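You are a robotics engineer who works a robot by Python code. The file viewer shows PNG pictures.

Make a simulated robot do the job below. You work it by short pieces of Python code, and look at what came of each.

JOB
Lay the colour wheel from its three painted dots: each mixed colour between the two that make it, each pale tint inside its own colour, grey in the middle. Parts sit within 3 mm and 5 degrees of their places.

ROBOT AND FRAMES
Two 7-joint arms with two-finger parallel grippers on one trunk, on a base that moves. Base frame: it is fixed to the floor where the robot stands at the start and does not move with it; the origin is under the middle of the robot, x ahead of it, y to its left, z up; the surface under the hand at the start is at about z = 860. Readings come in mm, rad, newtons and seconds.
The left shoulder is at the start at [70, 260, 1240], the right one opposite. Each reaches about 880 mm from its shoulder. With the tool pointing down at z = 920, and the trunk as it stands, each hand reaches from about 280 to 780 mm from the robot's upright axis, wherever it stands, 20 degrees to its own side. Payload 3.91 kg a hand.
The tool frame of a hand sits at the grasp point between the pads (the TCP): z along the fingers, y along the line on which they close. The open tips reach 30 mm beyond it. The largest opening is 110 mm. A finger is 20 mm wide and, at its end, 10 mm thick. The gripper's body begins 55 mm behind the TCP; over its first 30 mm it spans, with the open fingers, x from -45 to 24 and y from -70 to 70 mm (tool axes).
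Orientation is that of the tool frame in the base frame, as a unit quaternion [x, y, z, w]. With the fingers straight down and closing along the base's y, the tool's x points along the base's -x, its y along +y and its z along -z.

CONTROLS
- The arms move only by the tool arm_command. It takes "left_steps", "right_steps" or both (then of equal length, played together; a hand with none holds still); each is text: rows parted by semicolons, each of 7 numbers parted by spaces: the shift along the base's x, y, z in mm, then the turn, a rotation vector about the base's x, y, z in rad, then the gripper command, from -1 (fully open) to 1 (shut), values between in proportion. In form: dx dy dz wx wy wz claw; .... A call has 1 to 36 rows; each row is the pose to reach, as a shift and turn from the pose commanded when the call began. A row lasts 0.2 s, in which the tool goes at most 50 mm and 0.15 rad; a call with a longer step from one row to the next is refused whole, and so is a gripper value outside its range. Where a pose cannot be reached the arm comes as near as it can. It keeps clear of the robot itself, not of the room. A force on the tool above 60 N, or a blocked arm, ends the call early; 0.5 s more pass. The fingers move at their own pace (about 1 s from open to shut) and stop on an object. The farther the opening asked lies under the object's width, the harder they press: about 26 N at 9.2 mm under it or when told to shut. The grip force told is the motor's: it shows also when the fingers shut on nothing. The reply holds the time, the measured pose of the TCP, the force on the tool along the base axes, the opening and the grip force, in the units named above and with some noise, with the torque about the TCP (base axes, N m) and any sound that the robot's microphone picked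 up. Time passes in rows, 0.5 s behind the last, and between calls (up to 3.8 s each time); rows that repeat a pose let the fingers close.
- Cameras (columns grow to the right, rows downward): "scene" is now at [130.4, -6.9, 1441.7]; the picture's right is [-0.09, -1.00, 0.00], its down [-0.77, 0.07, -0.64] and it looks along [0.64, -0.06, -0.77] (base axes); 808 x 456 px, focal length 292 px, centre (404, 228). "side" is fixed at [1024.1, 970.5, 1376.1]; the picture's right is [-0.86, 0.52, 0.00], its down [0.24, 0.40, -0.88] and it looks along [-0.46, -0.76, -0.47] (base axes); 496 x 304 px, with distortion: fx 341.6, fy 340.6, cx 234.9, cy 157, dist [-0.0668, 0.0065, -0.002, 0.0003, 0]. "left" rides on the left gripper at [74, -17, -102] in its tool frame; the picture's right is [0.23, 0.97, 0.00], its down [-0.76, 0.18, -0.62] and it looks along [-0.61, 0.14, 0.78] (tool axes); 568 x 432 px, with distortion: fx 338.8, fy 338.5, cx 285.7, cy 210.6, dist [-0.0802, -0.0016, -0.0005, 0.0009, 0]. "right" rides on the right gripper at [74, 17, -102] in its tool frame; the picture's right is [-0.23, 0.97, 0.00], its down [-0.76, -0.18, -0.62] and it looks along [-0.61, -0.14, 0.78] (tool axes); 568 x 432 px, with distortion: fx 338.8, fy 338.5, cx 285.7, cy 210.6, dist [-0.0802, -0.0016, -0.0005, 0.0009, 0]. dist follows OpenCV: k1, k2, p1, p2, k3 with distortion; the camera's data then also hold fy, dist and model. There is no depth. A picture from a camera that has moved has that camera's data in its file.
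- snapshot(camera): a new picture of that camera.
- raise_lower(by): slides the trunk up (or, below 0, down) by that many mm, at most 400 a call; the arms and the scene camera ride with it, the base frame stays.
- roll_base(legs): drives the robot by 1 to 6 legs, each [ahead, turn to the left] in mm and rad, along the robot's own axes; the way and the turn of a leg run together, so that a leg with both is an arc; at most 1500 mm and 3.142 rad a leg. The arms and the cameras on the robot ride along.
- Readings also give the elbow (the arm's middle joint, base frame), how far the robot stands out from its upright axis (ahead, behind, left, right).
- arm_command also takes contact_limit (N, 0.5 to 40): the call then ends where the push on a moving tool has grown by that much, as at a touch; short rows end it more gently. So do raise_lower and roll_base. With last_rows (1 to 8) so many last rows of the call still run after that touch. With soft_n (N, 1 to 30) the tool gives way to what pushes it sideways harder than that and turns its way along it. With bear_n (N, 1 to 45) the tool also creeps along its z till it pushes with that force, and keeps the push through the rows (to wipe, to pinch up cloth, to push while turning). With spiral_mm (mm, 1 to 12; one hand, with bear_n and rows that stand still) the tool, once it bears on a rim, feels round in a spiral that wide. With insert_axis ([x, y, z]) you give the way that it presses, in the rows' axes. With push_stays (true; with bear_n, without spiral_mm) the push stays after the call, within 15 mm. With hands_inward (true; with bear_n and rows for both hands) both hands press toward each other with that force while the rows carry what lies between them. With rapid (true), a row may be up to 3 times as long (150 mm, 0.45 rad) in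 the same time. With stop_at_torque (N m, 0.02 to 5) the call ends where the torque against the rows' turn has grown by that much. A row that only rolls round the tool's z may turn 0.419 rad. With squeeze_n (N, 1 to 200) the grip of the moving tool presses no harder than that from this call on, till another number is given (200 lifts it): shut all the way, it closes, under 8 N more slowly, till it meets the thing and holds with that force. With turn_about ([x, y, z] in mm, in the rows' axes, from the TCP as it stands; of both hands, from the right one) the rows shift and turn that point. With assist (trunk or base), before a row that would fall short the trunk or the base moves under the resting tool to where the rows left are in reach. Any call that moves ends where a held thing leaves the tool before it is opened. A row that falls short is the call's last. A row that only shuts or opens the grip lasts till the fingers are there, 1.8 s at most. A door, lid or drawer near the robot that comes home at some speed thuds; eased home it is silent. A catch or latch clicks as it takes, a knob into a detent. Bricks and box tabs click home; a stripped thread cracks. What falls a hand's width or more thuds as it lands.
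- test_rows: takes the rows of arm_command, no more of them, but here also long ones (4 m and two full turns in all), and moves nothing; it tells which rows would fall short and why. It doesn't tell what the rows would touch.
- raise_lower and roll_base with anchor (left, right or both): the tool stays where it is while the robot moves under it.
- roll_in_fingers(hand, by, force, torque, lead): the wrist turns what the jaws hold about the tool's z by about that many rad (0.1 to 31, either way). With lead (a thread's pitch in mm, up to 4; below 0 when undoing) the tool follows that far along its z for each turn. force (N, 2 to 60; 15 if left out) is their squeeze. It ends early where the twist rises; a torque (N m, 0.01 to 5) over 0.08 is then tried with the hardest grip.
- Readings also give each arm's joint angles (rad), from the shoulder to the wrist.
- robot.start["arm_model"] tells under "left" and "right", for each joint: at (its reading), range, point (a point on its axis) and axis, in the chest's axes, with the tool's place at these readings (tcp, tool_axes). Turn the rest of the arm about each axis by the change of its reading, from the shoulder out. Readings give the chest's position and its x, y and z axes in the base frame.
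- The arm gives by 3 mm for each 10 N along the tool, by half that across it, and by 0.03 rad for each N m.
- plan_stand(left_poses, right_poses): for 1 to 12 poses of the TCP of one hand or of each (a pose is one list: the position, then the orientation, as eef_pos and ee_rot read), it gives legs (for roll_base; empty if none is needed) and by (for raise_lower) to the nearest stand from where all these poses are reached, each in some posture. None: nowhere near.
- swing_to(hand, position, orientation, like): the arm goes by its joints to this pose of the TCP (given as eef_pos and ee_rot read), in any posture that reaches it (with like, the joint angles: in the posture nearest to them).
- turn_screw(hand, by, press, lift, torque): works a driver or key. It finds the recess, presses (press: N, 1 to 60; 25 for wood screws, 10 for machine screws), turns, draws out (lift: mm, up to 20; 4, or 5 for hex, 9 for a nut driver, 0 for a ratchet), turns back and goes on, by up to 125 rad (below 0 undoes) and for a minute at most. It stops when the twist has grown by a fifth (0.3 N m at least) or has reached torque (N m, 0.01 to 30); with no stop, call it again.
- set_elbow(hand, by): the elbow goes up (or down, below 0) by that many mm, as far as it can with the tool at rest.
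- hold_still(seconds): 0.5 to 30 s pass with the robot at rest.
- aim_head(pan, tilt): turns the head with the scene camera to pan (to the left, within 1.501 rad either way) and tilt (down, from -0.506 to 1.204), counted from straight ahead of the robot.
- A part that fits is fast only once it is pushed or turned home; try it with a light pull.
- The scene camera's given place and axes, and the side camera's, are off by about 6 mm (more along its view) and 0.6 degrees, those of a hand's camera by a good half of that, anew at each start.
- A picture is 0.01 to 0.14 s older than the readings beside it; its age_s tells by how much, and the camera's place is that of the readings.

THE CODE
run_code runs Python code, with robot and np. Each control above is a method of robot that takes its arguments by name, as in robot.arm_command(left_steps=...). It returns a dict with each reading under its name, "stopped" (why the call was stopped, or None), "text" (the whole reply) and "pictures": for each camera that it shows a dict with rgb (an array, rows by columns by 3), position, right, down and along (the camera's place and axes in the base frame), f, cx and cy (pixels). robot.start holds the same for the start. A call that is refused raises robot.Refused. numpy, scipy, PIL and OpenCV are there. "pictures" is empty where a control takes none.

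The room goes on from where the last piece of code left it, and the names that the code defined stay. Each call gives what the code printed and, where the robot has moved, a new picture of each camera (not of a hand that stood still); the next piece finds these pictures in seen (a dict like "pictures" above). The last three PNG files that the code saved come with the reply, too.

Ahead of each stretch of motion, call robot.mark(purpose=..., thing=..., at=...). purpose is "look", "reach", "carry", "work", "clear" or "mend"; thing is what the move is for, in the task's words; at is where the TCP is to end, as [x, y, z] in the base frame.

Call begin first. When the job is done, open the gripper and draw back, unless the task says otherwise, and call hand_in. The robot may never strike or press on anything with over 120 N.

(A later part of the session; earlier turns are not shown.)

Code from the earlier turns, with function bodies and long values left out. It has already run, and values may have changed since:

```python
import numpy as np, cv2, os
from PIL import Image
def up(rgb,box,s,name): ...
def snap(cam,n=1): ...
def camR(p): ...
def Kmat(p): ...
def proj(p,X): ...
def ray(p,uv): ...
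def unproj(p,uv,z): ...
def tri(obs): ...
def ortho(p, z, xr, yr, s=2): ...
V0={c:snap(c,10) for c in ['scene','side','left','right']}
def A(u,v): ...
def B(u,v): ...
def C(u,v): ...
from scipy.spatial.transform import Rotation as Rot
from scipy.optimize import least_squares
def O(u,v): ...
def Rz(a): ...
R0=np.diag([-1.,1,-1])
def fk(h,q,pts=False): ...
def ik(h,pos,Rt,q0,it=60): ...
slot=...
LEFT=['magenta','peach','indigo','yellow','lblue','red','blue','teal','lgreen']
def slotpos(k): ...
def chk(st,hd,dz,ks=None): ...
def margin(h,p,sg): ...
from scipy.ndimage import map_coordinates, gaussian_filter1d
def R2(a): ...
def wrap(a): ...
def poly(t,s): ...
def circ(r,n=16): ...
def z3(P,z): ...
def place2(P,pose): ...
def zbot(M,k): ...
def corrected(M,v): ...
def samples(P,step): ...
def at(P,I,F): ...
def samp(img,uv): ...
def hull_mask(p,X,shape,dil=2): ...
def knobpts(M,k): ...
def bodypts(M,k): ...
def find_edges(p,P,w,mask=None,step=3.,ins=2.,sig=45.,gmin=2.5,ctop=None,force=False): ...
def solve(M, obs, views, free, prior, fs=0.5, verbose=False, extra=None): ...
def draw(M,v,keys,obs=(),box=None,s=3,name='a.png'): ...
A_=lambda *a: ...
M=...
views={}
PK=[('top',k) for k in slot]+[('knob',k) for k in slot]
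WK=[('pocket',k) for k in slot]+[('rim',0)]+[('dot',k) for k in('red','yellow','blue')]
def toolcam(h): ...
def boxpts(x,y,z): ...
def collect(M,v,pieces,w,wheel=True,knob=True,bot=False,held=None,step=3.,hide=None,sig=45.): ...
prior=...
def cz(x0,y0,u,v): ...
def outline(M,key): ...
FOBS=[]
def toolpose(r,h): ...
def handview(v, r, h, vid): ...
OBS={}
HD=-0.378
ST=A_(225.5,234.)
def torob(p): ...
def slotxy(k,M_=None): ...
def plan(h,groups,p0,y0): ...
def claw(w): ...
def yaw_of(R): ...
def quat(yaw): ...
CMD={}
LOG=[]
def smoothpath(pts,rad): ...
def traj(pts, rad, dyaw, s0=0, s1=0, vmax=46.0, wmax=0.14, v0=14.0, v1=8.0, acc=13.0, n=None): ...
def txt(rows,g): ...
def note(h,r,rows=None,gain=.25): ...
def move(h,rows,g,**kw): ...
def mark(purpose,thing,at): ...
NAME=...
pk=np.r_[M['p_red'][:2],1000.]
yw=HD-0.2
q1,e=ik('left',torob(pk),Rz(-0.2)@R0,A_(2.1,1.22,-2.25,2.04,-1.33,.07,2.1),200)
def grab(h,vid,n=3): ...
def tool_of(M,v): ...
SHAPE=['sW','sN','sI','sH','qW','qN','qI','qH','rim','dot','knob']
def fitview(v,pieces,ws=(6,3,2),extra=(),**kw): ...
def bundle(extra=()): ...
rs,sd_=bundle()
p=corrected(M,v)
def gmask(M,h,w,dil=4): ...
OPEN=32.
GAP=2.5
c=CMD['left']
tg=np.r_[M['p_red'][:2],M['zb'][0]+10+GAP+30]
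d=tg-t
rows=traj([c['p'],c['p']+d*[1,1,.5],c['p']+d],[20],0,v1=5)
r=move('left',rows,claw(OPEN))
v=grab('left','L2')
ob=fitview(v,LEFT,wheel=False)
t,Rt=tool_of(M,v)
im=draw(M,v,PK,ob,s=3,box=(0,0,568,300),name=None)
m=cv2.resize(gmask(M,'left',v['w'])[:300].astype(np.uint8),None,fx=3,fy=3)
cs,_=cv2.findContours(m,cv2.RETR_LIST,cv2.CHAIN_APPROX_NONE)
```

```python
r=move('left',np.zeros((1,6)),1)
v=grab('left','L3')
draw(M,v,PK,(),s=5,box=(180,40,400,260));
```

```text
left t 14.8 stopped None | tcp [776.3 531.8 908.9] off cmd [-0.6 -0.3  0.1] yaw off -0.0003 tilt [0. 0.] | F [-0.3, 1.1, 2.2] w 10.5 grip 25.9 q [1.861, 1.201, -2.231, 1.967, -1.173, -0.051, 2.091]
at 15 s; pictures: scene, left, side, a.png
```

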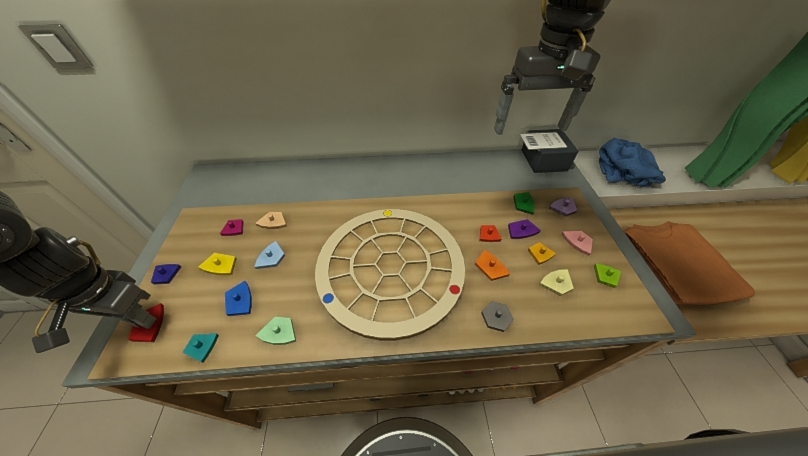

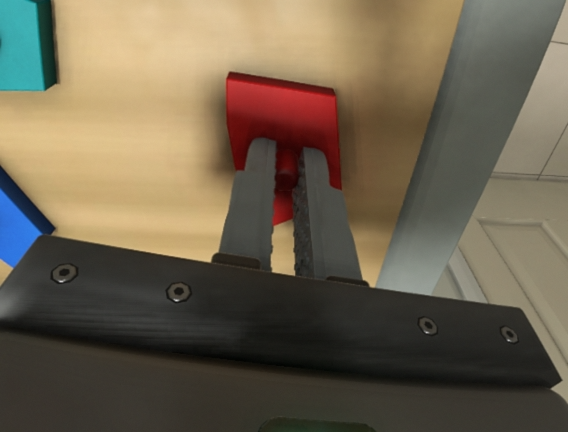

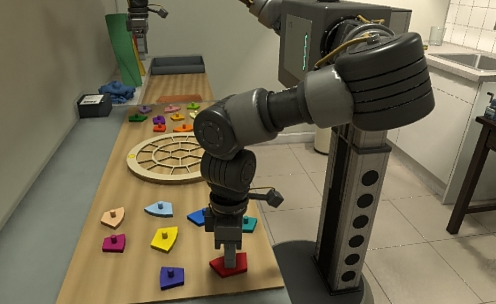

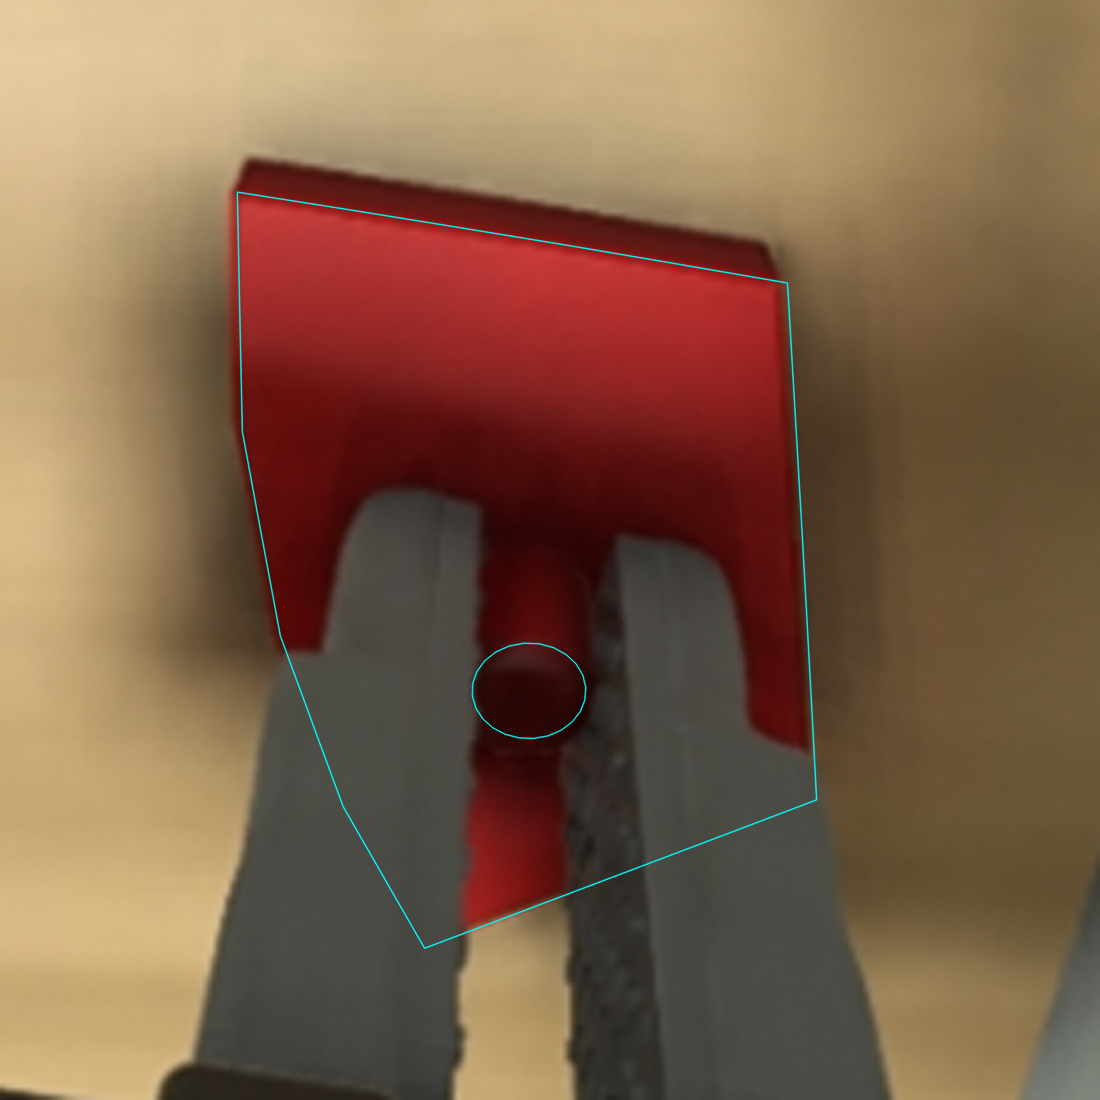

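```python
lib4=r'''
def find_edges(p,P,w,mask=None,step=3.,ins=2.,sig=45.,gmin=2.,ctop=None,force=False):
    I,F=samples(P,step);X=at(P,I,F);T=P[(I+1)%len(P)]-P[I];T/=np.linalg.norm(T,axis=1)[:,None]
    c=(X-p['position'])@camR(p).T
    uv=proj(p,X);t=proj(p,X+T*.3)-uv;t/=np.linalg.norm(t,axis=1)[:,None]+1e-12
    nn=np.c_[t[:,1],-t[:,0]];o=proj(p,X+.3*np.c_[T[:,1],-T[:,0],0*T[:,0]])-uv;nn*=np.sign((nn*o).sum(1))[:,None]
    H,W=p['rgb'].shape[:2];ok=(c[:,2]>20)&(np.abs(c[:,:2]/c[:,2:]).max(1)<1.45)&(uv[:,0]>4)&(uv[:,0]<W-5)&(uv[:,1]>4)&(uv[:,1]<H-5)
    if mask is not None:
        for s in(-2,0,2):
            q=np.round(uv+nn*s).astype(int);ok&=~mask[np.clip(q[:,1],0,H-1),np.clip(q[:,0],0,W-1)]
    if ok.sum()<3: return None
    I,F,uv,t,nn=I[ok],F[ok],uv[ok],t[ok],nn[ok]
    ss=np.arange(-w-4,w+4.01,.25);img=p['rgbf'].astype(np.float32)
    pr=np.mean([samp(img,uv[:,None]+nn[:,None]*ss[None,:,None]+t[:,None]*k) for k in(-1,0,1)],0)
    if ctop is None: ct=np.mean([samp(img,uv-nn*(w+k)) for k in(1,2)],0) if ins>=2 else np.tile(np.median(samp(img,uv-nn*2),0),(len(uv),1));lo=.8
    else: ct=np.tile(ctop,(len(uv),1));lo=.45
    ct=ct[:,None,:]
    g=gaussian_filter1d(pr,2.2,axis=1,order=1)*4;G=np.linalg.norm(g,axis=2)
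    sm=gaussian_filter1d(pr,1.5,axis=1);k=int(ins*4)
    cin=np.roll(sm,k,1);cout=np.roll(sm,-k,1)
    def dist(c):
        a=np.clip((c*ct).sum(-1)/(ct*ct).sum(-1),lo,1.15);return np.linalg.norm(c-a[...,None]*ct,axis=-1)+(.35 if ctop is None else .18)*np.linalg.norm(c-ct,axis=-1)
    Din,Dout=dist(cin),dist(cout)
    sc_=np.sqrt(G)*np.exp(-.5*(Din/sig)**2)*np.exp(-.5*(ss/w)**2)[None]*(np.abs(ss)<=w)*(Dout>Din)
    pk=(G>=np.roll(G,1,1))&(G>np.roll(G,-1,1))&(G>gmin);sc_=sc_*pk
    j=sc_.argmax(1);r=np.arange(len(j));good=sc_[r,j]>.35*np.sqrt(gmin);j=np.clip(j,1,len(ss)-2)
    a,b,c_=G[r,j-1],G[r,j],G[r,j+1];s=ss[j]+.25*np.clip(.5*(a-c_)/(a-2*b+c_-1e-9),-.5,.5)
    if good.sum()<3: return None
    return dict(I=I[good],F=F[good],uv=(uv+nn*s[:,None])[good],n=nn[good],G=b[good],tot=len(good))
def gmask(M,h,w,dil=3):
    p=corrected(M,toolcam(h));m=np.zeros((432,568),bool)
    for s in(1,-1):
        m|=hull_mask(p,boxpts((-10.,10.),(s*w/2,s*(w/2+10)),(30,0)),m.shape,dil)
        m|=hull_mask(p,boxpts((-10.,10.),(s*w/2,s*(w/2+13)),(3,-45)),m.shape,dil)
        m|=hull_mask(p,boxpts((-14,14),(s*w/2,s*(w/2+16)),(-42,-55)),m.shape,dil)
    P=np.array([[0,224],[568,303],[568,432],[0,432]] if h=='left' else [[568,217],[0,293],[0,432],[568,432]],np.int32)
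    mm=np.zeros(m.shape,np.uint8);cv2.fillPoly(mm,[P],1)
    return m|(mm>0)
# held piece: x,y,z of the top's knob foot, yaw, tilts (mrad) in the upright tool frame
def heldR(x): return Rot.from_rotvec([x[4]*1e-3,x[5]*1e-3,0]).as_matrix()@Rz(x[3]*1e-3)
def heldpts(M,k,x,dz=0): t=slot[k][0];return z3(poly(t,M['s'+t]),dz)@heldR(x).T+x[:3]
def heldknob(x): return np.vstack([z3(circ(6.,16),z) for z in(0,15.5)])@heldR(x).T+x[:3]
def upcam(M,h,v):
    q=corrected(M,toolcam(h));q['position']=R0@q['position'];q['right'],q['down'],q['along']=camR(q)@R0;q['rgb']=v['rgb'];q['rgbf']=v['rgbf'];return q
def fitheld(M,v,k,x0,sig,ws=(7,4,2.5,2),show=True):
    h=v['cam'];q=upcam(M,h,v);x=x0.copy();sig=np.array(sig,float);gm=gmask(M,h,v['w']+1)
    for w in ws:
        e=find_edges(q,heldpts(M,k,x),w,gm|hull_mask(q,heldknob(x),gm.shape,1),1.2)
        f0=lambda x:((proj(q,at(heldpts(M,k,x),e['I'],e['F']))-e['uv'])*e['n']).sum(1)
        for it in range(4):
            wt=1/np.sqrt(1+(f0(x)/(max(.4,w/4)*(3 if it==0 else 1)))**2)
            s=least_squares(lambda x:np.r_[f0(x)*wt/1.0,(x-x0)/sig],x,x_scale=sig,max_nfev=5);x=s.x
    rr=f0(x);sd=np.sqrt(np.diag(np.linalg.inv(s.jac.T@s.jac)))
    if show: print('held',k,x.round(2),'d',(x-x0).round(2),'sd',sd.round(2),'n',len(rr),'/',e['tot'],'med',np.median(np.abs(rr)).round(2),'out',(np.abs(rr)>1).mean().round(2))
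    return x,e
def drawheld(im,M,v,k,x,e,box,s):
    q=upcam(M,v['cam'],v);f=lambda uv:np.round(((uv-box[:2]+.5)*s-.5)*8).astype(np.int32)
    for dz,col in((0,(0,255,255)),(-10,(0,255,0))):
        P=heldpts(M,k,x,dz);D=np.concatenate([np.linspace(P[i],P[(i+1)%len(P)],6) for i in range(len(P))]);cv2.polylines(im,[f(proj(q,D))],True,col,1,cv2.LINE_AA,3)
    for u in f(e['uv']): cv2.circle(im,(int(u[0]),int(u[1])),12,(255,255,255),-1,cv2.LINE_AA,3)
    return im
def held_from_world(M,k,t,Rt):
    U=Rt@R0;a=M['p_'+k];Rr=U.T@Rz(a[2]);y=np.arctan2(Rr[1,0],Rr[0,0]);tl=Rot.from_matrix(Rr@Rz(-y)).as_rotvec()
    return np.r_[U.T@(np.r_[a[:2],zbot(M,k)+10]-t),y*1e3,tl[:2]*1e3]
'''
open('lib4.py','w').write(lib4);exec(lib4)
for vid in('L1','L2'): fitview(views[vid],LEFT,ws=(3,2),wheel=False,step=2.)
rs,sd_=bundle()
for k in['m_left','wheel','zw','zb','knob','p_red','sW','sN']: print(k,M[k],sd_[k])
t,Rt=tool_of(M,views['L2']);x0=held_from_world(M,'red',t,Rt);print(x0)
v=views['L3'];xh,e=fitheld(M,v,'red',x0,[2,2,.5,60,6,6])
box=A_(180,40,400,260).astype(int);im=draw(M,v,[],(),s=5,box=tuple(box),name=None);drawheld(im,M,v,'red',xh,e,box,5)
m=cv2.resize(gmask(M,'left',v['w']+1)[40:260,180:400].astype(np.uint8),None,fx=5,fy=5);cs,_=cv2.findContours(m,cv2.RETR_LIST,cv2.CHAIN_APPROX_NONE);cv2.drawContours(im,cs,-1,(255,255,0),1);Image.fromarray(im).save('a.png')
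def carry_rows(h,k,xh,ywant,hover=8.):
    c=CMD[h];s=slotxy(k);y=s[2]-xh[3]*1e-3;per=np.pi/3 if k=='grey' else 2*np.pi
    y+=np.round((ywant-y)/per)*per
    tg=np.r_[s[:2]-R2(y)@xh[:2],M['zw'][0]+hover+10-xh[2]];zt=tg[2]+42
    rows=traj([c['p'],np.r_[c['p'][:2],zt+5],np.r_[tg[:2],zt+5],tg],[(45,70),(60,24)],y-c['y'],s0=30,s1=24,v1=5)
    return rows,tg
rows,tg=carry_rows('left','red',xh,HD-.9);print(rows.round(2),tg)
print(robot.test_rows(left_steps=txt(rows,1))['text'])
```

```text
L1 n 407 med 0.123 out 0.06 corr [ 0.55 -0.81  0.26 -0.7   0.77 -0.37]
L2 n 101 med 0.22 out 0.08 corr [-0.37 -0.62  0.41 -1.93  0.7  -1.85]
m_left [-0.57 -1.03 -0.14 -3.09  2.8  -0.67] [0.25 0.25 0.22 1.56 1.4  0.97]
wheel [679.99  47.24  -0.39] [0.59 0.58 0.  ]
zw [886.03] [0.66]
zb [865.69] [0.66]
knob [ 4.76 14.9 ] [0.05 0.16]
p_red [776.99 532.21  -1.77] [0.61 0.59 0.  ]
sW [-24.85  26.26  17.14  39.77  23.19] [0.12 0.09 0.14 0.09 0.13]
sN [-24.34  16.86  18.64  26.12  21.19] [0.17 0.1  0.23 0.11 0.2 ]
[    0.66     1.15   -32.59 -1194.55    -1.81     0.24]
held red [    0.62     0.07   -32.94 -1190.35    -2.62     2.77] d [-0.04 -1.08 -0.35  4.19 -0.8   2.52] sd [0.12 0.08 0.29 3.89 5.73 4.88] n 101 / 101 med 0.18 out 0.0
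[[   0.      0.     12.6     0.      0.      0.  ]
 [  -0.15   -0.43   37.01    0.      0.     -0.  ]
 [  -6.52  -19.3    65.59    0.      0.     -0.02]
 [ -20.07  -59.43   75.01    0.      0.     -0.07]
 [ -34.11 -101.01   75.15    0.      0.     -0.12]
 [ -48.15 -142.6    75.15    0.      0.     -0.18]
 [ -62.19 -184.18   75.15    0.      0.     -0.24]
 [ -76.23 -225.76   75.15    0.      0.     -0.3 ]
 [ -90.27 -267.35   75.15    0.      0.     -0.36]
 [-104.32 -308.93   75.15    0.      0.     -0.42]
 [-118.36 -350.52   75.15    0.      0.     -0.47]
 [-132.4  -392.1    75.15    0.      0.     -0.53]
 [-146.44 -433.69   75.15    0.      0.     -0.59]
 [-160.48 -475.27   75.15    0.      0.     -0.65]
 [-173.17 -512.84   74.52    0.      0.     -0.7 ]
 [-182.9  -541.67   67.66    0.      0.     -0.72]
 [-186.65 -552.78   49.49    0.      0.     -0.72]
 [-186.65 -552.78   34.69    0.      0.     -0.72]
 [-186.65 -552.78   28.15    0.      0.     -0.72]] [590.25 -20.7  936.97]
every row is in reach
at 15 s; pictures: scene, side, a.png
```

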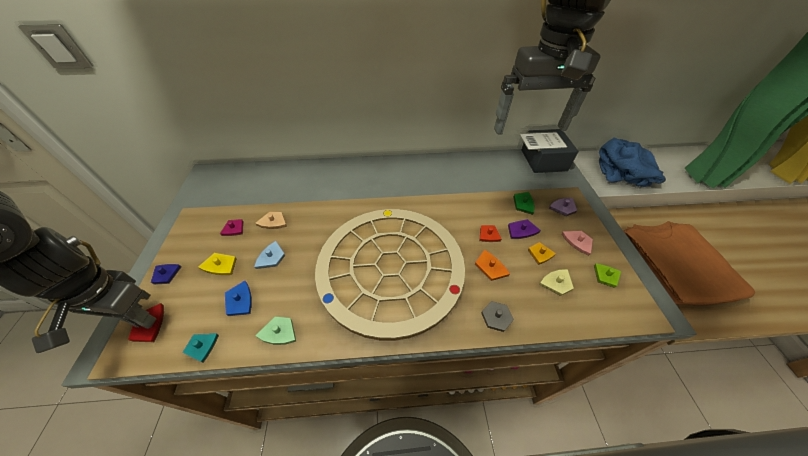

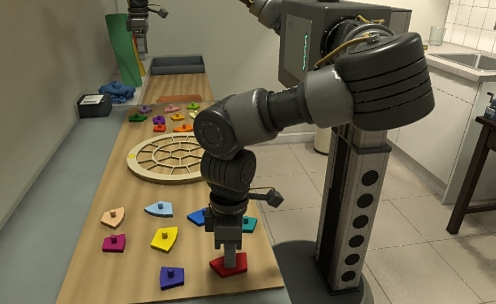

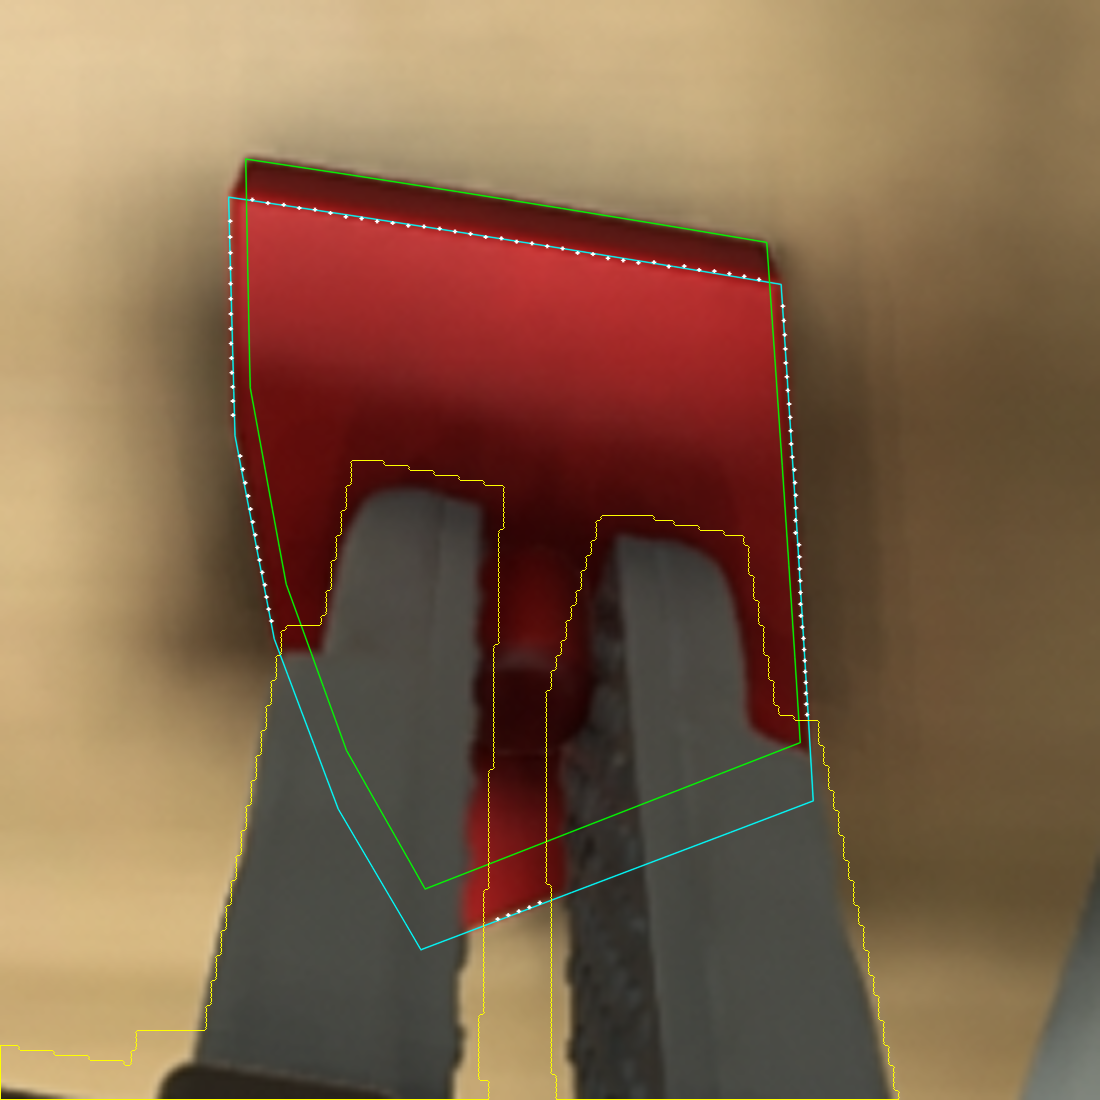

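```python
mark('carry',NAME['red'],tg-[0,0,14])
r=move('left',rows,1)
v=grab('left','L4')
xh2,e=fitheld(M,v,'red',xh,[1,1,.3,40,6,6],ws=(4,2.5,2))
def heldmask(M,v,k,x,dil=3):
    q=upcam(M,v['cam'],v);return hull_mask(q,np.vstack([heldpts(M,k,x),heldpts(M,k,x,-10)]),(432,568),dil)
placed=[]
ob=fitview(v,placed,ws=(7,5,3,2),hide=heldmask(M,v,'red',xh2),step=2.)
box=A_(0,0,568,300).astype(int);im=draw(M,v,WK,ob,s=3,box=tuple(box),name=None);drawheld(im,M,v,'red',xh2,e,box,3);Image.fromarray(im).save('a.png')
```

```text
left t 19.1 stopped None | tcp [591.5 -20.2 938. ] off cmd [1.3 0.5 1. ] yaw off 0.0009 tilt [-0.4  2.8] | F [-0.4, 0.4, 0.3] w 10.5 grip 26.1 q [1.737, -0.3, -1.946, 1.485, -1.155, 0.195, 2.445]
held red [    0.89     0.09   -33.02 -1193.22    -2.27     5.91] d [ 0.28  0.02 -0.09 -2.86  0.34  3.14] sd [0.11 0.08 0.23 3.73 5.73 4.96] n 101 / 101 med 0.13 out 0.0
L4 n 441 med 0.619 out 0.29 corr [ 1.72 -0.03  0.51  6.23 -7.13 -1.68]
at 19 s; pictures: scene, left, side, a.png
```

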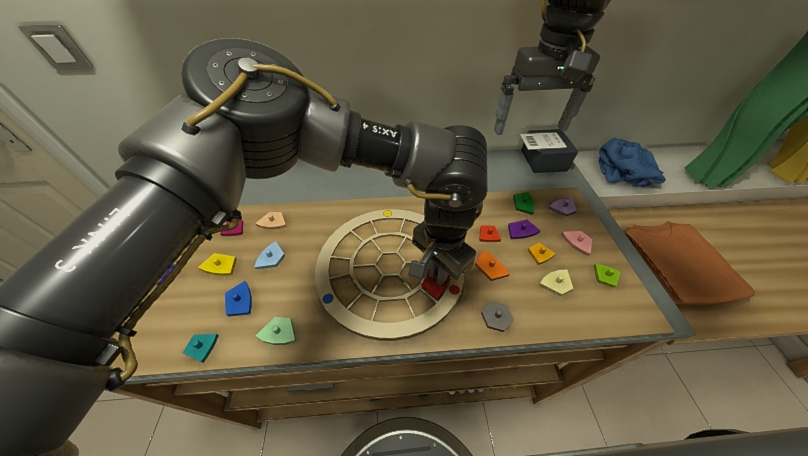

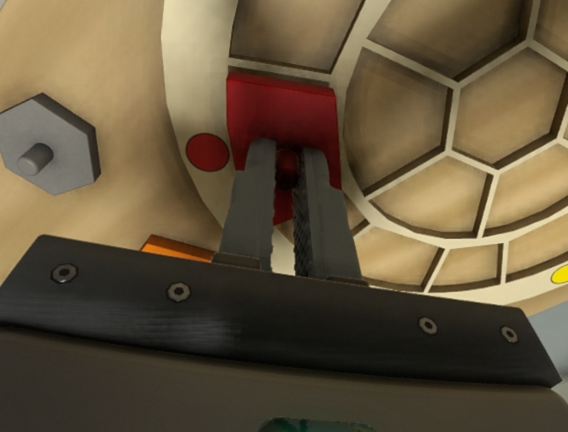

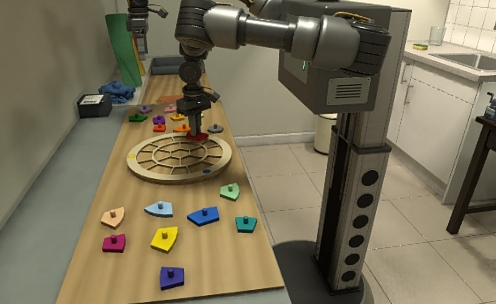

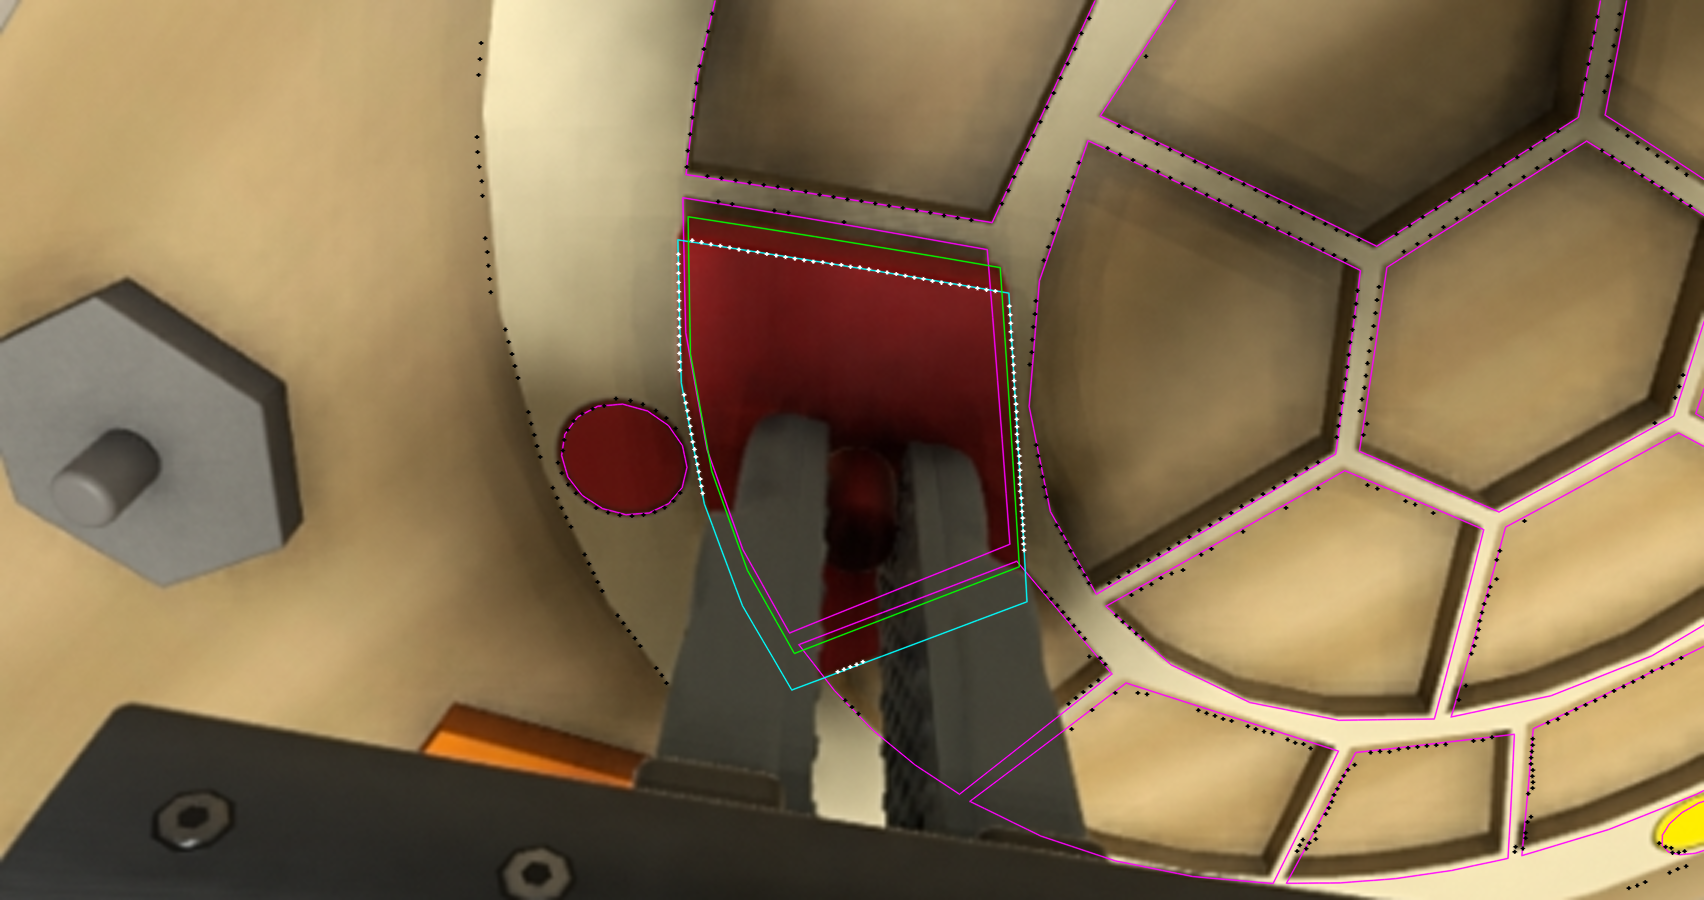

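```python
lib5=r'''
def wheel_edges(p,P,w,mask,step=2.,closed=True):
    I,F=samples(P,step);X=at(P,I,F);T=P[(I+1)%len(P)]-P[I];T/=np.linalg.norm(T,axis=1)[:,None]
    c=(X-p['position'])@camR(p).T
    uv=proj(p,X);t=proj(p,X+T*.3)-uv;t/=np.linalg.norm(t,axis=1)[:,None]+1e-12
    nn=np.c_[t[:,1],-t[:,0]];o=proj(p,X+.3*np.c_[T[:,1],-T[:,0],0*T[:,0]])-uv;nn*=np.sign((nn*o).sum(1))[:,None]
    H,W=p['rgb'].shape[:2];ok=(c[:,2]>20)&(np.abs(c[:,:2]/c[:,2:]).max(1)<1.45)&(uv[:,0]>5)&(uv[:,0]<W-6)&(uv[:,1]>5)&(uv[:,1]<H-6)
    for s in(-2,0,2):
        q=np.round(uv+nn*s).astype(int);ok&=~mask[np.clip(q[:,1],0,H-1),np.clip(q[:,0],0,W-1)]
    if ok.sum()<3: return None
    I,F,uv,t,nn=I[ok],F[ok],uv[ok],t[ok],nn[ok]
    ss=np.arange(-w-4,w+4.01,.25);img=p['rgbf'].astype(np.float32)
    pr=np.mean([samp(img,uv[:,None]+nn[:,None]*ss[None,:,None]+t[:,None]*k) for k in(-1,0,1)],0)
    f=pr@A_(.15,.45,.4);G=-gaussian_filter1d(f,2.2,axis=1,order=1)*4;sm=gaussian_filter1d(pr,1.5,axis=1)
    cin=np.roll(sm,7,1);cr=cin[...,2]/(cin[...,0]+1)
    rel=G/(np.roll(gaussian_filter1d(f,1.5,axis=1),7,1)+10)
    pk=(G>=np.roll(G,1,1))&(G>np.roll(G,-1,1))&(rel>.025)&(np.abs(ss)<=w)&(cr>.55)&(cr<1.)
    sc_=np.sqrt(np.maximum(rel,0))*np.exp(-.5*(ss/w)**2)*pk
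    j=sc_.argmax(1);r=np.arange(len(j));good=sc_[r,j]>0;j=np.clip(j,1,len(ss)-2)
    a,b,c_=G[r,j-1],G[r,j],G[r,j+1];s=ss[j]+.25*np.clip(.5*(a-c_)/(a-2*b+c_-1e-9),-.5,.5)
    if good.sum()<3: return None
    return dict(I=I[good],F=F[good],uv=(uv+nn*s[:,None])[good],n=nn[good],G=b[good],tot=len(good))
def collect(M,v,pieces,w,wheel=True,knob=True,step=2.,hide=None,sig=45.):
    p=corrected(M,v);sh=v['rgb'].shape[:2];obs=[]
    base=gmask(M,v['cam'],v['w']+1) if v['cam'] in('left','right') else np.zeros(sh,bool)
    if hide is not None: base=base|hide
    km={k:hull_mask(p,knobpts(M,k),sh,3) for k in pieces};bm={k:hull_mask(p,bodypts(M,k) if 'z_'+k not in M else np.vstack([outline(M,('top',k)),z3(outline(M,('top',k))[:,:2],M['zw'][0])]),sh,1) for k in pieces}
    allk=base.copy()
    for k in pieces: allk|=km[k]
    for k in pieces:
        e=find_edges(p,outline(M,('top',k)),w,allk,step,sig=sig)
        if e: obs.append((v['id'],('top',k),e))
        if knob:
            e=find_edges(p,outline(M,('knob',k)),min(w,2),base,1.,ins=1.5,sig=30,gmin=3.)
            if e: e['w']=.15;obs.append((v['id'],('knob',k),e))
    if wheel:
        m=allk
        for k in pieces: m=m|bm[k]
        for key in [('rim',0)]+[('pocket',k) for k in slot if 'z_'+k not in M]:
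            e=wheel_edges(p,outline(M,key),w,m,step)
            if e:
                if key[0]=='rim': e['w']=RIMW
                obs.append((v['id'],key,e))
        for k in('red','yellow','blue'):
            e=find_edges(p,outline(M,('dot',k)),w,m,step)
            if e: e['w']=.2;obs.append((v['id'],('dot',k),e))
    return obs
RIMW=.2
'''
open('lib5.py','w').write(lib5);exec(lib5)
hide=heldmask(M,v,'red',xh2);TAB=[k for k in slot if k!='red']
M['v_L4']*=0
for it in range(3):
    ob=fitview(v,TAB,ws=(6,4,3,2) if it==0 else (2,),hide=hide,extra=['qW','qN','qI','qH','rim','dot'] if it else [])
    if it:
        OBS['right0']=collect(M,views['right0'],list(slot),2,step=3);OBS['right1']=collect(M,views['right1'],list(slot),2,step=3)
        rs,sd_=bundle()
for k in['m_left','wheel','zw','zb','v_L4']+SHAPE: print(k,M[k],sd_[k])
im=draw(M,v,WK,ob,s=3,box=tuple(box),name=None);Image.fromarray(im).save('a.png')
p=corrected(M,v);Image.fromarray(ortho(p,M['zw'][0],(520,800),(-140,150),5)).save('b.png')
```

```text
L4 n 756 med 0.368 out 0.08 corr [ 0.97 -0.74 -0.03 -0.84 -1.86 -1.19]
L4 n 758 med 0.084 out 0.03 corr [ 1.2  -0.63  0.01  0.03 -2.44 -1.51]
L4 n 766 med 0.078 out 0.03 corr [ 0.64 -0.35 -0.15  0.11 -0.89 -0.8 ]
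m_left [-0.41 -1.02 -0.16 -3.07  1.91 -1.08] [0.2  0.19 0.22 1.12 1.12 0.89]
wheel [680.02  47.03  -0.39] [0.52 0.52 0.  ]
zw [886.12] [0.59]
zb [865.84] [0.59]
v_L4 [ 0.61 -0.33 -0.16  0.15 -0.82 -0.79] [0.54 0.52 0.54 1.11 1.1  0.9 ]
sW [-24.81  26.27  17.17  39.77  23.22] [0.13 0.09 0.15 0.09 0.14]
sN [-24.18  16.86  18.8   26.13  21.34] [0.18 0.1  0.24 0.11 0.21]
sI [-27.57  15.76  13.27  39.45  23.33] [0.38 0.15 0.4  0.16 0.39]
sH [27.44] [0.07]
qW [ 87.41  26.59 130.08  40.39 136.35] [0.14 0.11 0.3  0.14 0.24]
qN [ 89.76  17.35 133.59  26.67 136.38] [0.13 0.09 0.23 0.11 0.21]
qI [31.12 16.03 72.47 39.88 82.85] [0.06 0.07 0.13 0.09 0.14]
qH [27.78] [0.05]
rim [165.07] [0.21]
dot [151.08  11.14] [0.31 0.17]
knob [ 4.74 15.14] [0.06 0.16]
at 19 s; pictures: a.png, b.png
```

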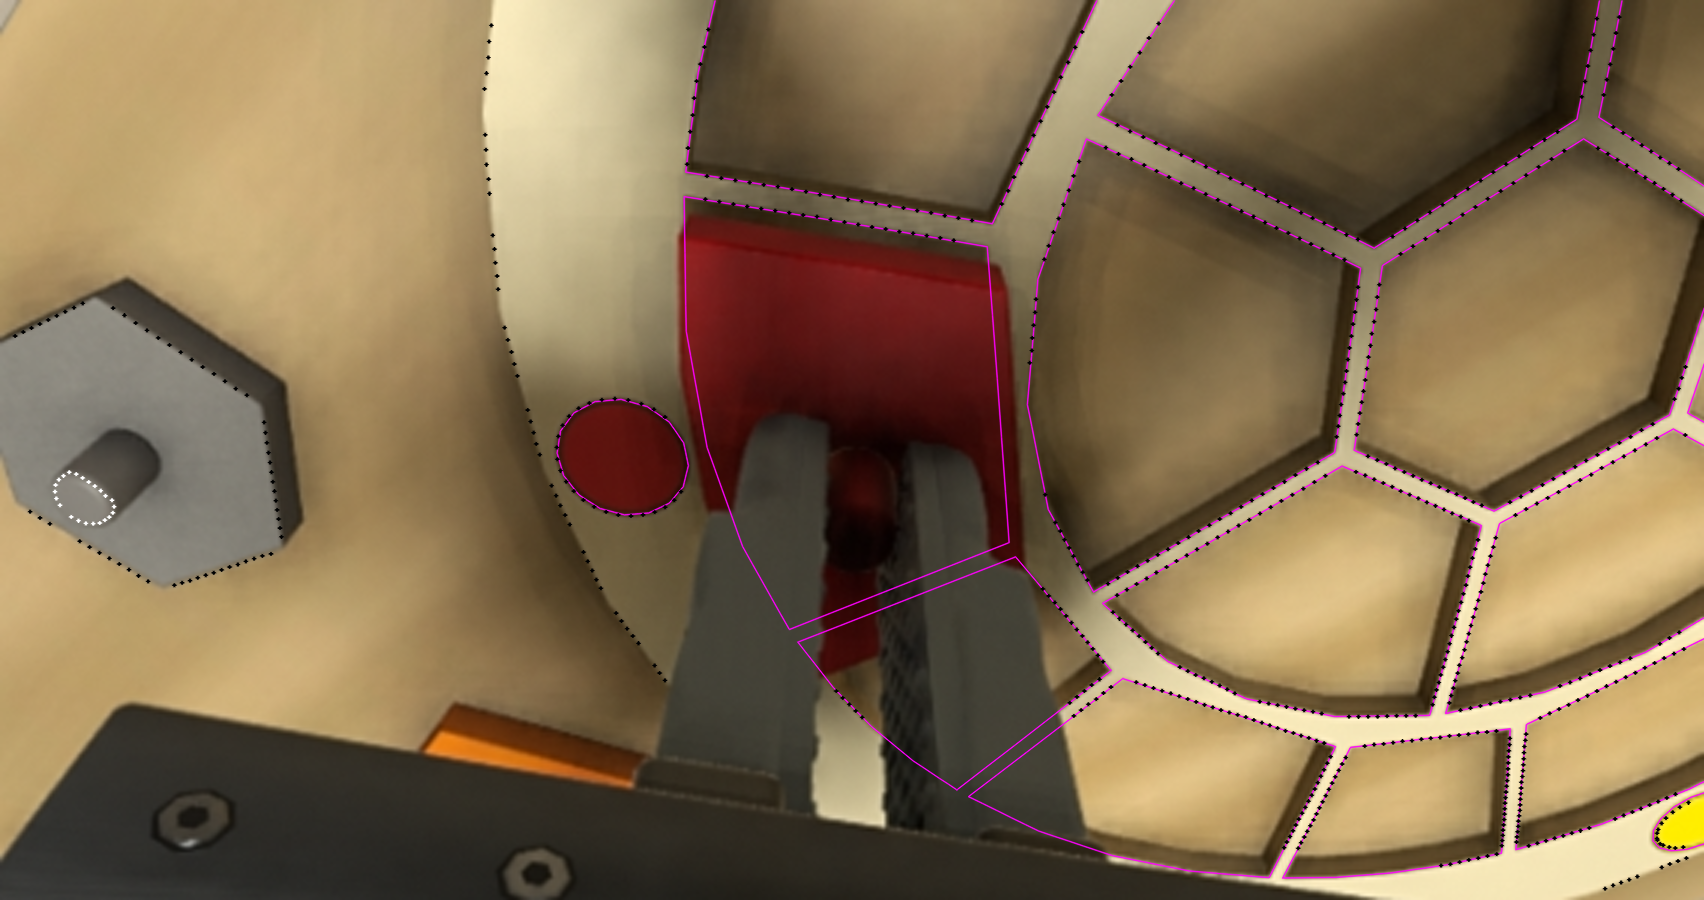

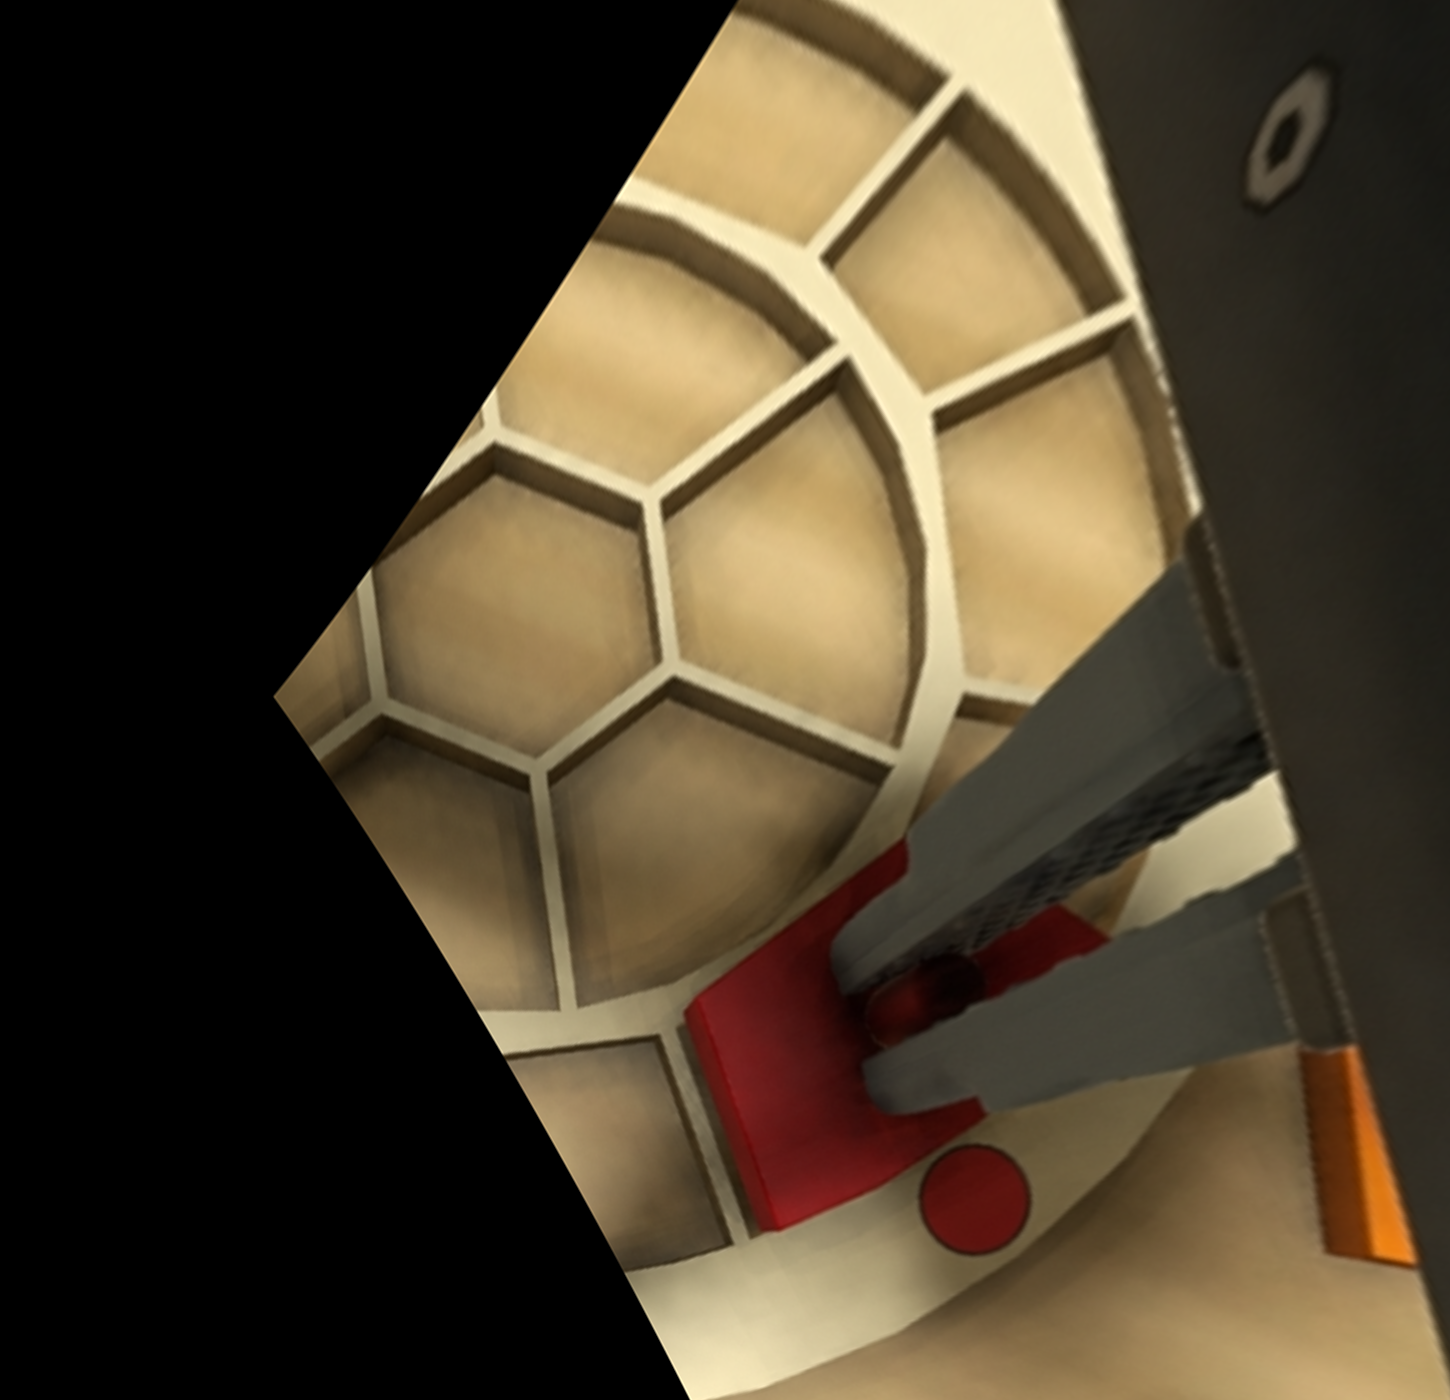

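```python
def clear(Pp,Pq):
    E=np.roll(Pq,-1,0)-Pq;N=np.c_[E[:,1],-E[:,0]];N/=np.linalg.norm(N,axis=1)[:,None]
    return (-(Pp[None]-Pq[:,None])*N[:,None]).sum(-1).min(1)
for t_ in 'WNIH':
    r_=0 if t_=='H' else (M['q'+t_][0]-M['s'+t_][0]+M['q'+t_][4]-M['s'+t_][4])/2
    print(t_,r_,clear(poly(t_,M['s'+t_])+[r_,0],poly(t_,M['q'+t_])))
p=corrected(M,v);ds=[]
for k in('grey','peach','lyellow','amber','orange','yellow','pink'):
    P=outline(M,('pocket',k))
    for i in range(len(P)):
        X=(P[i]+P[(i+1)%len(P)])/2;T=P[(i+1)%len(P)]-P[i];N=A_(T[1],-T[0],0);N/=np.linalg.norm(N);d=p['position']-X;d/=np.linalg.norm(d);uv=proj(p,X)
        if N@d>.45 and 5<uv[0]<560 and 10<uv[1]<285 and not (gmask(M,'left',12)|hide)[int(uv[1]),int(uv[0])]:
            zz=np.arange(-3,12,.1);c=samp(v['rgbf'],proj(p,X-np.outer(zz,[0,0,1])));g=np.linalg.norm(gaussian_filter1d(c,4,axis=0,order=1),axis=1)
            ds.append((zz[:55][g[:55].argmax()].round(1),zz[60:][g[60:].argmax()].round(1)))
print(np.array(ds).T)
def offset(v,k,x):
    t,Rt=tool_of(M,v);U=Rt@R0;b=t+U@(x[:3]+heldR(x)@A_(0,0,-10));Rr=U@heldR(x);y=np.arctan2(Rr[1,0]-Rr[0,1],Rr[0,0]+Rr[1,1]);s=slotxy(k)
    per=np.pi/3 if k=='grey' else 2*np.pi;dy=(s[2]-y+per/2)%per-per/2
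    d=s[:2]-(t[:2]+R2(dy)@(b[:2]-t[:2]))
    print('need shift',d.round(2),'turn %.2f deg'%np.degrees(dy),'bottom over tray %.2f'%(b[2]-M['zw'][0]),'tilt mrad',(Rr[:2,2]*1e3).round(1),'tool',t.round(2),'off cmd',(t-CMD[v['cam']]['p']).round(2))
    return d,dy,b[2]-M['zw'][0]
xh2,e=fitheld(M,v,'red',xh,[1,1,.3,40,6,6],ws=(3,2));offset(v,'red',xh2)
```

```text
W 112.67659311092083 [0.44 0.37 0.42 0.42 0.37 0.44 0.45]
N 114.48728259139243 [0.47 0.39 0.5  0.5  0.39 0.47 0.55]
I 59.0999450151528 [0.32 0.25 0.36 0.36 0.25 0.32 0.41]
H 0 [0.33 0.33 0.33 0.33 0.33 0.33]
[[ 0.1 -0.2 -0.1  0.1  0.1  0.   0.  -0.1]
 [ 6.7  6.4  7.   6.7  6.8  6.7  6.6  6.8]]
held red [    0.87     0.14   -33.   -1193.38    -2.33     6.02] d [ 0.25  0.07 -0.06 -3.03  0.29  3.25] sd [0.11 0.08 0.23 3.73 5.73 4.97] n 101 / 101 med 0.13 out 0.0
need shift [-1.12 -0.81] turn 0.10 deg bottom over tray 8.34 tilt mrad [ 7.1 -3.2] tool [591.51 -19.85 937.47] off cmd [1.26 0.85 0.5 ]
at 19 s; pictures: none, as the robot has not moved
```

```python
d,dy,hz=offset(v,'red',xh2)
rows=np.array([np.r_[d*.7,-(hz-2)*.45,0,0,dy*.7],np.r_[d,-(hz-2),0,0,dy]])
r=move('left',rows,1)
v=grab('left','L5');xh3,e=fitheld(M,v,'red',xh2,[1,1,.3,40,6,6],ws=(3,2))
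ob=fitview(v,TAB,ws=(6,4,3,2),hide=heldmask(M,v,'red',xh3));d,dy,hz=offset(v,'red',xh3)
```

```text
need shift [-1.12 -0.81] turn 0.10 deg bottom over tray 8.34 tilt mrad [ 7.1 -3.2] tool [591.51 -19.85 937.47] off cmd [1.26 0.85 0.5 ]
left t 19.7 stopped None | tcp [588.1 -21.3 929. ] off cmd [-1.   0.2 -1.6] yaw off -0.0009 tilt [-0.8  5.6] | F [0.7, 0.2, -0.6] w 10.5 grip 25.8 q [1.723, -0.307, -1.955, 1.477, -1.152, 0.185, 2.443]
held red [    0.87     0.03   -33.16 -1195.46    -1.84     6.85] d [ 0.   -0.11 -0.15 -2.07  0.49  0.83] sd [0.11 0.08 0.23 3.81 5.73 4.71] n 101 / 101 med 0.15 out 0.0
L5 n 700 med 0.089 out 0.03 corr [ 1.62  0.5  -0.74 -0.93  0.54  0.28]
need shift [1.18 0.08] turn 0.23 deg bottom over tray 0.81 tilt mrad [ 8.  -4.8] tool [589.35 -20.75 930.09] off cmd [ 0.23  0.76 -0.54]
at 20 s; pictures: scene, left, side
```

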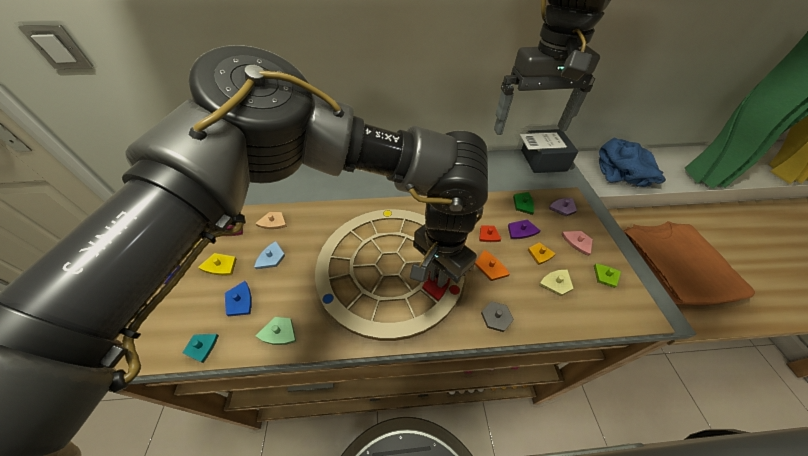

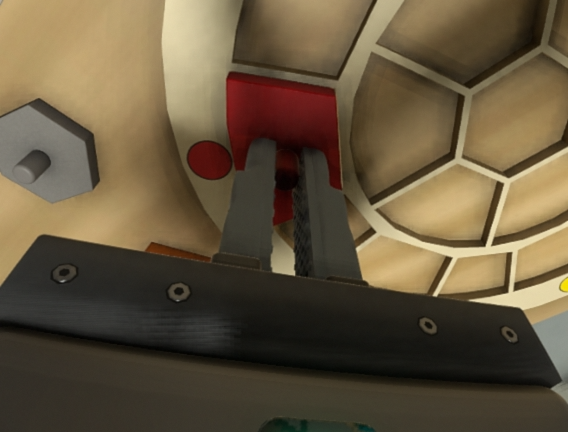

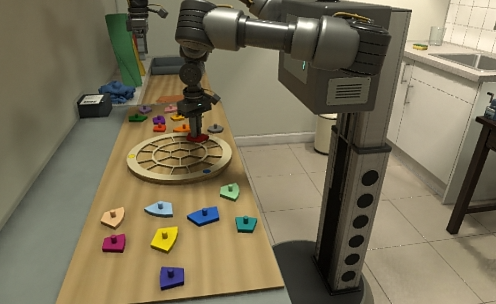

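```python
print(r['pictures']['left']['age_s'],seen['left']['age_s'],seen['left']['position'],r['pictures']['left']['position'])
for nm,pp in(('call',r['pictures']['left']),('seen',seen['left']),('new',snap('left',3))):
    vv=handview(pp,r,'left','tmp');ob=fitview(vv,TAB,ws=(5,3,2),hide=heldmask(M,vv,'red',xh3));offset(vv,'red',xh3)
del OBS['tmp']
print(robot.snapshot(camera='left').keys())
for h_,p_,y_,rr in LOG:
    q=np.array(rr['left_joint angles']);T,R=fk('left',q);Rc=np.array(rr['chest axes']).T
    print((ST.tolist()+[1239.5]+Rz(-.3765)@T-p_).round(1),np.array(rr['left_eef_pos'])-p_,rr['chest position'],rr['left_elbow'])
```

```text
Traceback (most recent call last):
  File "code26", line 2, in <module>
    print(r['pictures']['left']['age_s'],seen['left']['age_s'],seen['left']['position'],r['pictures']['left']['position'])
          ~~~~~~~~~~~~~^^^^^^^^
KeyError: 'left'
at 20 s; pictures: none, as the robot has not moved
```

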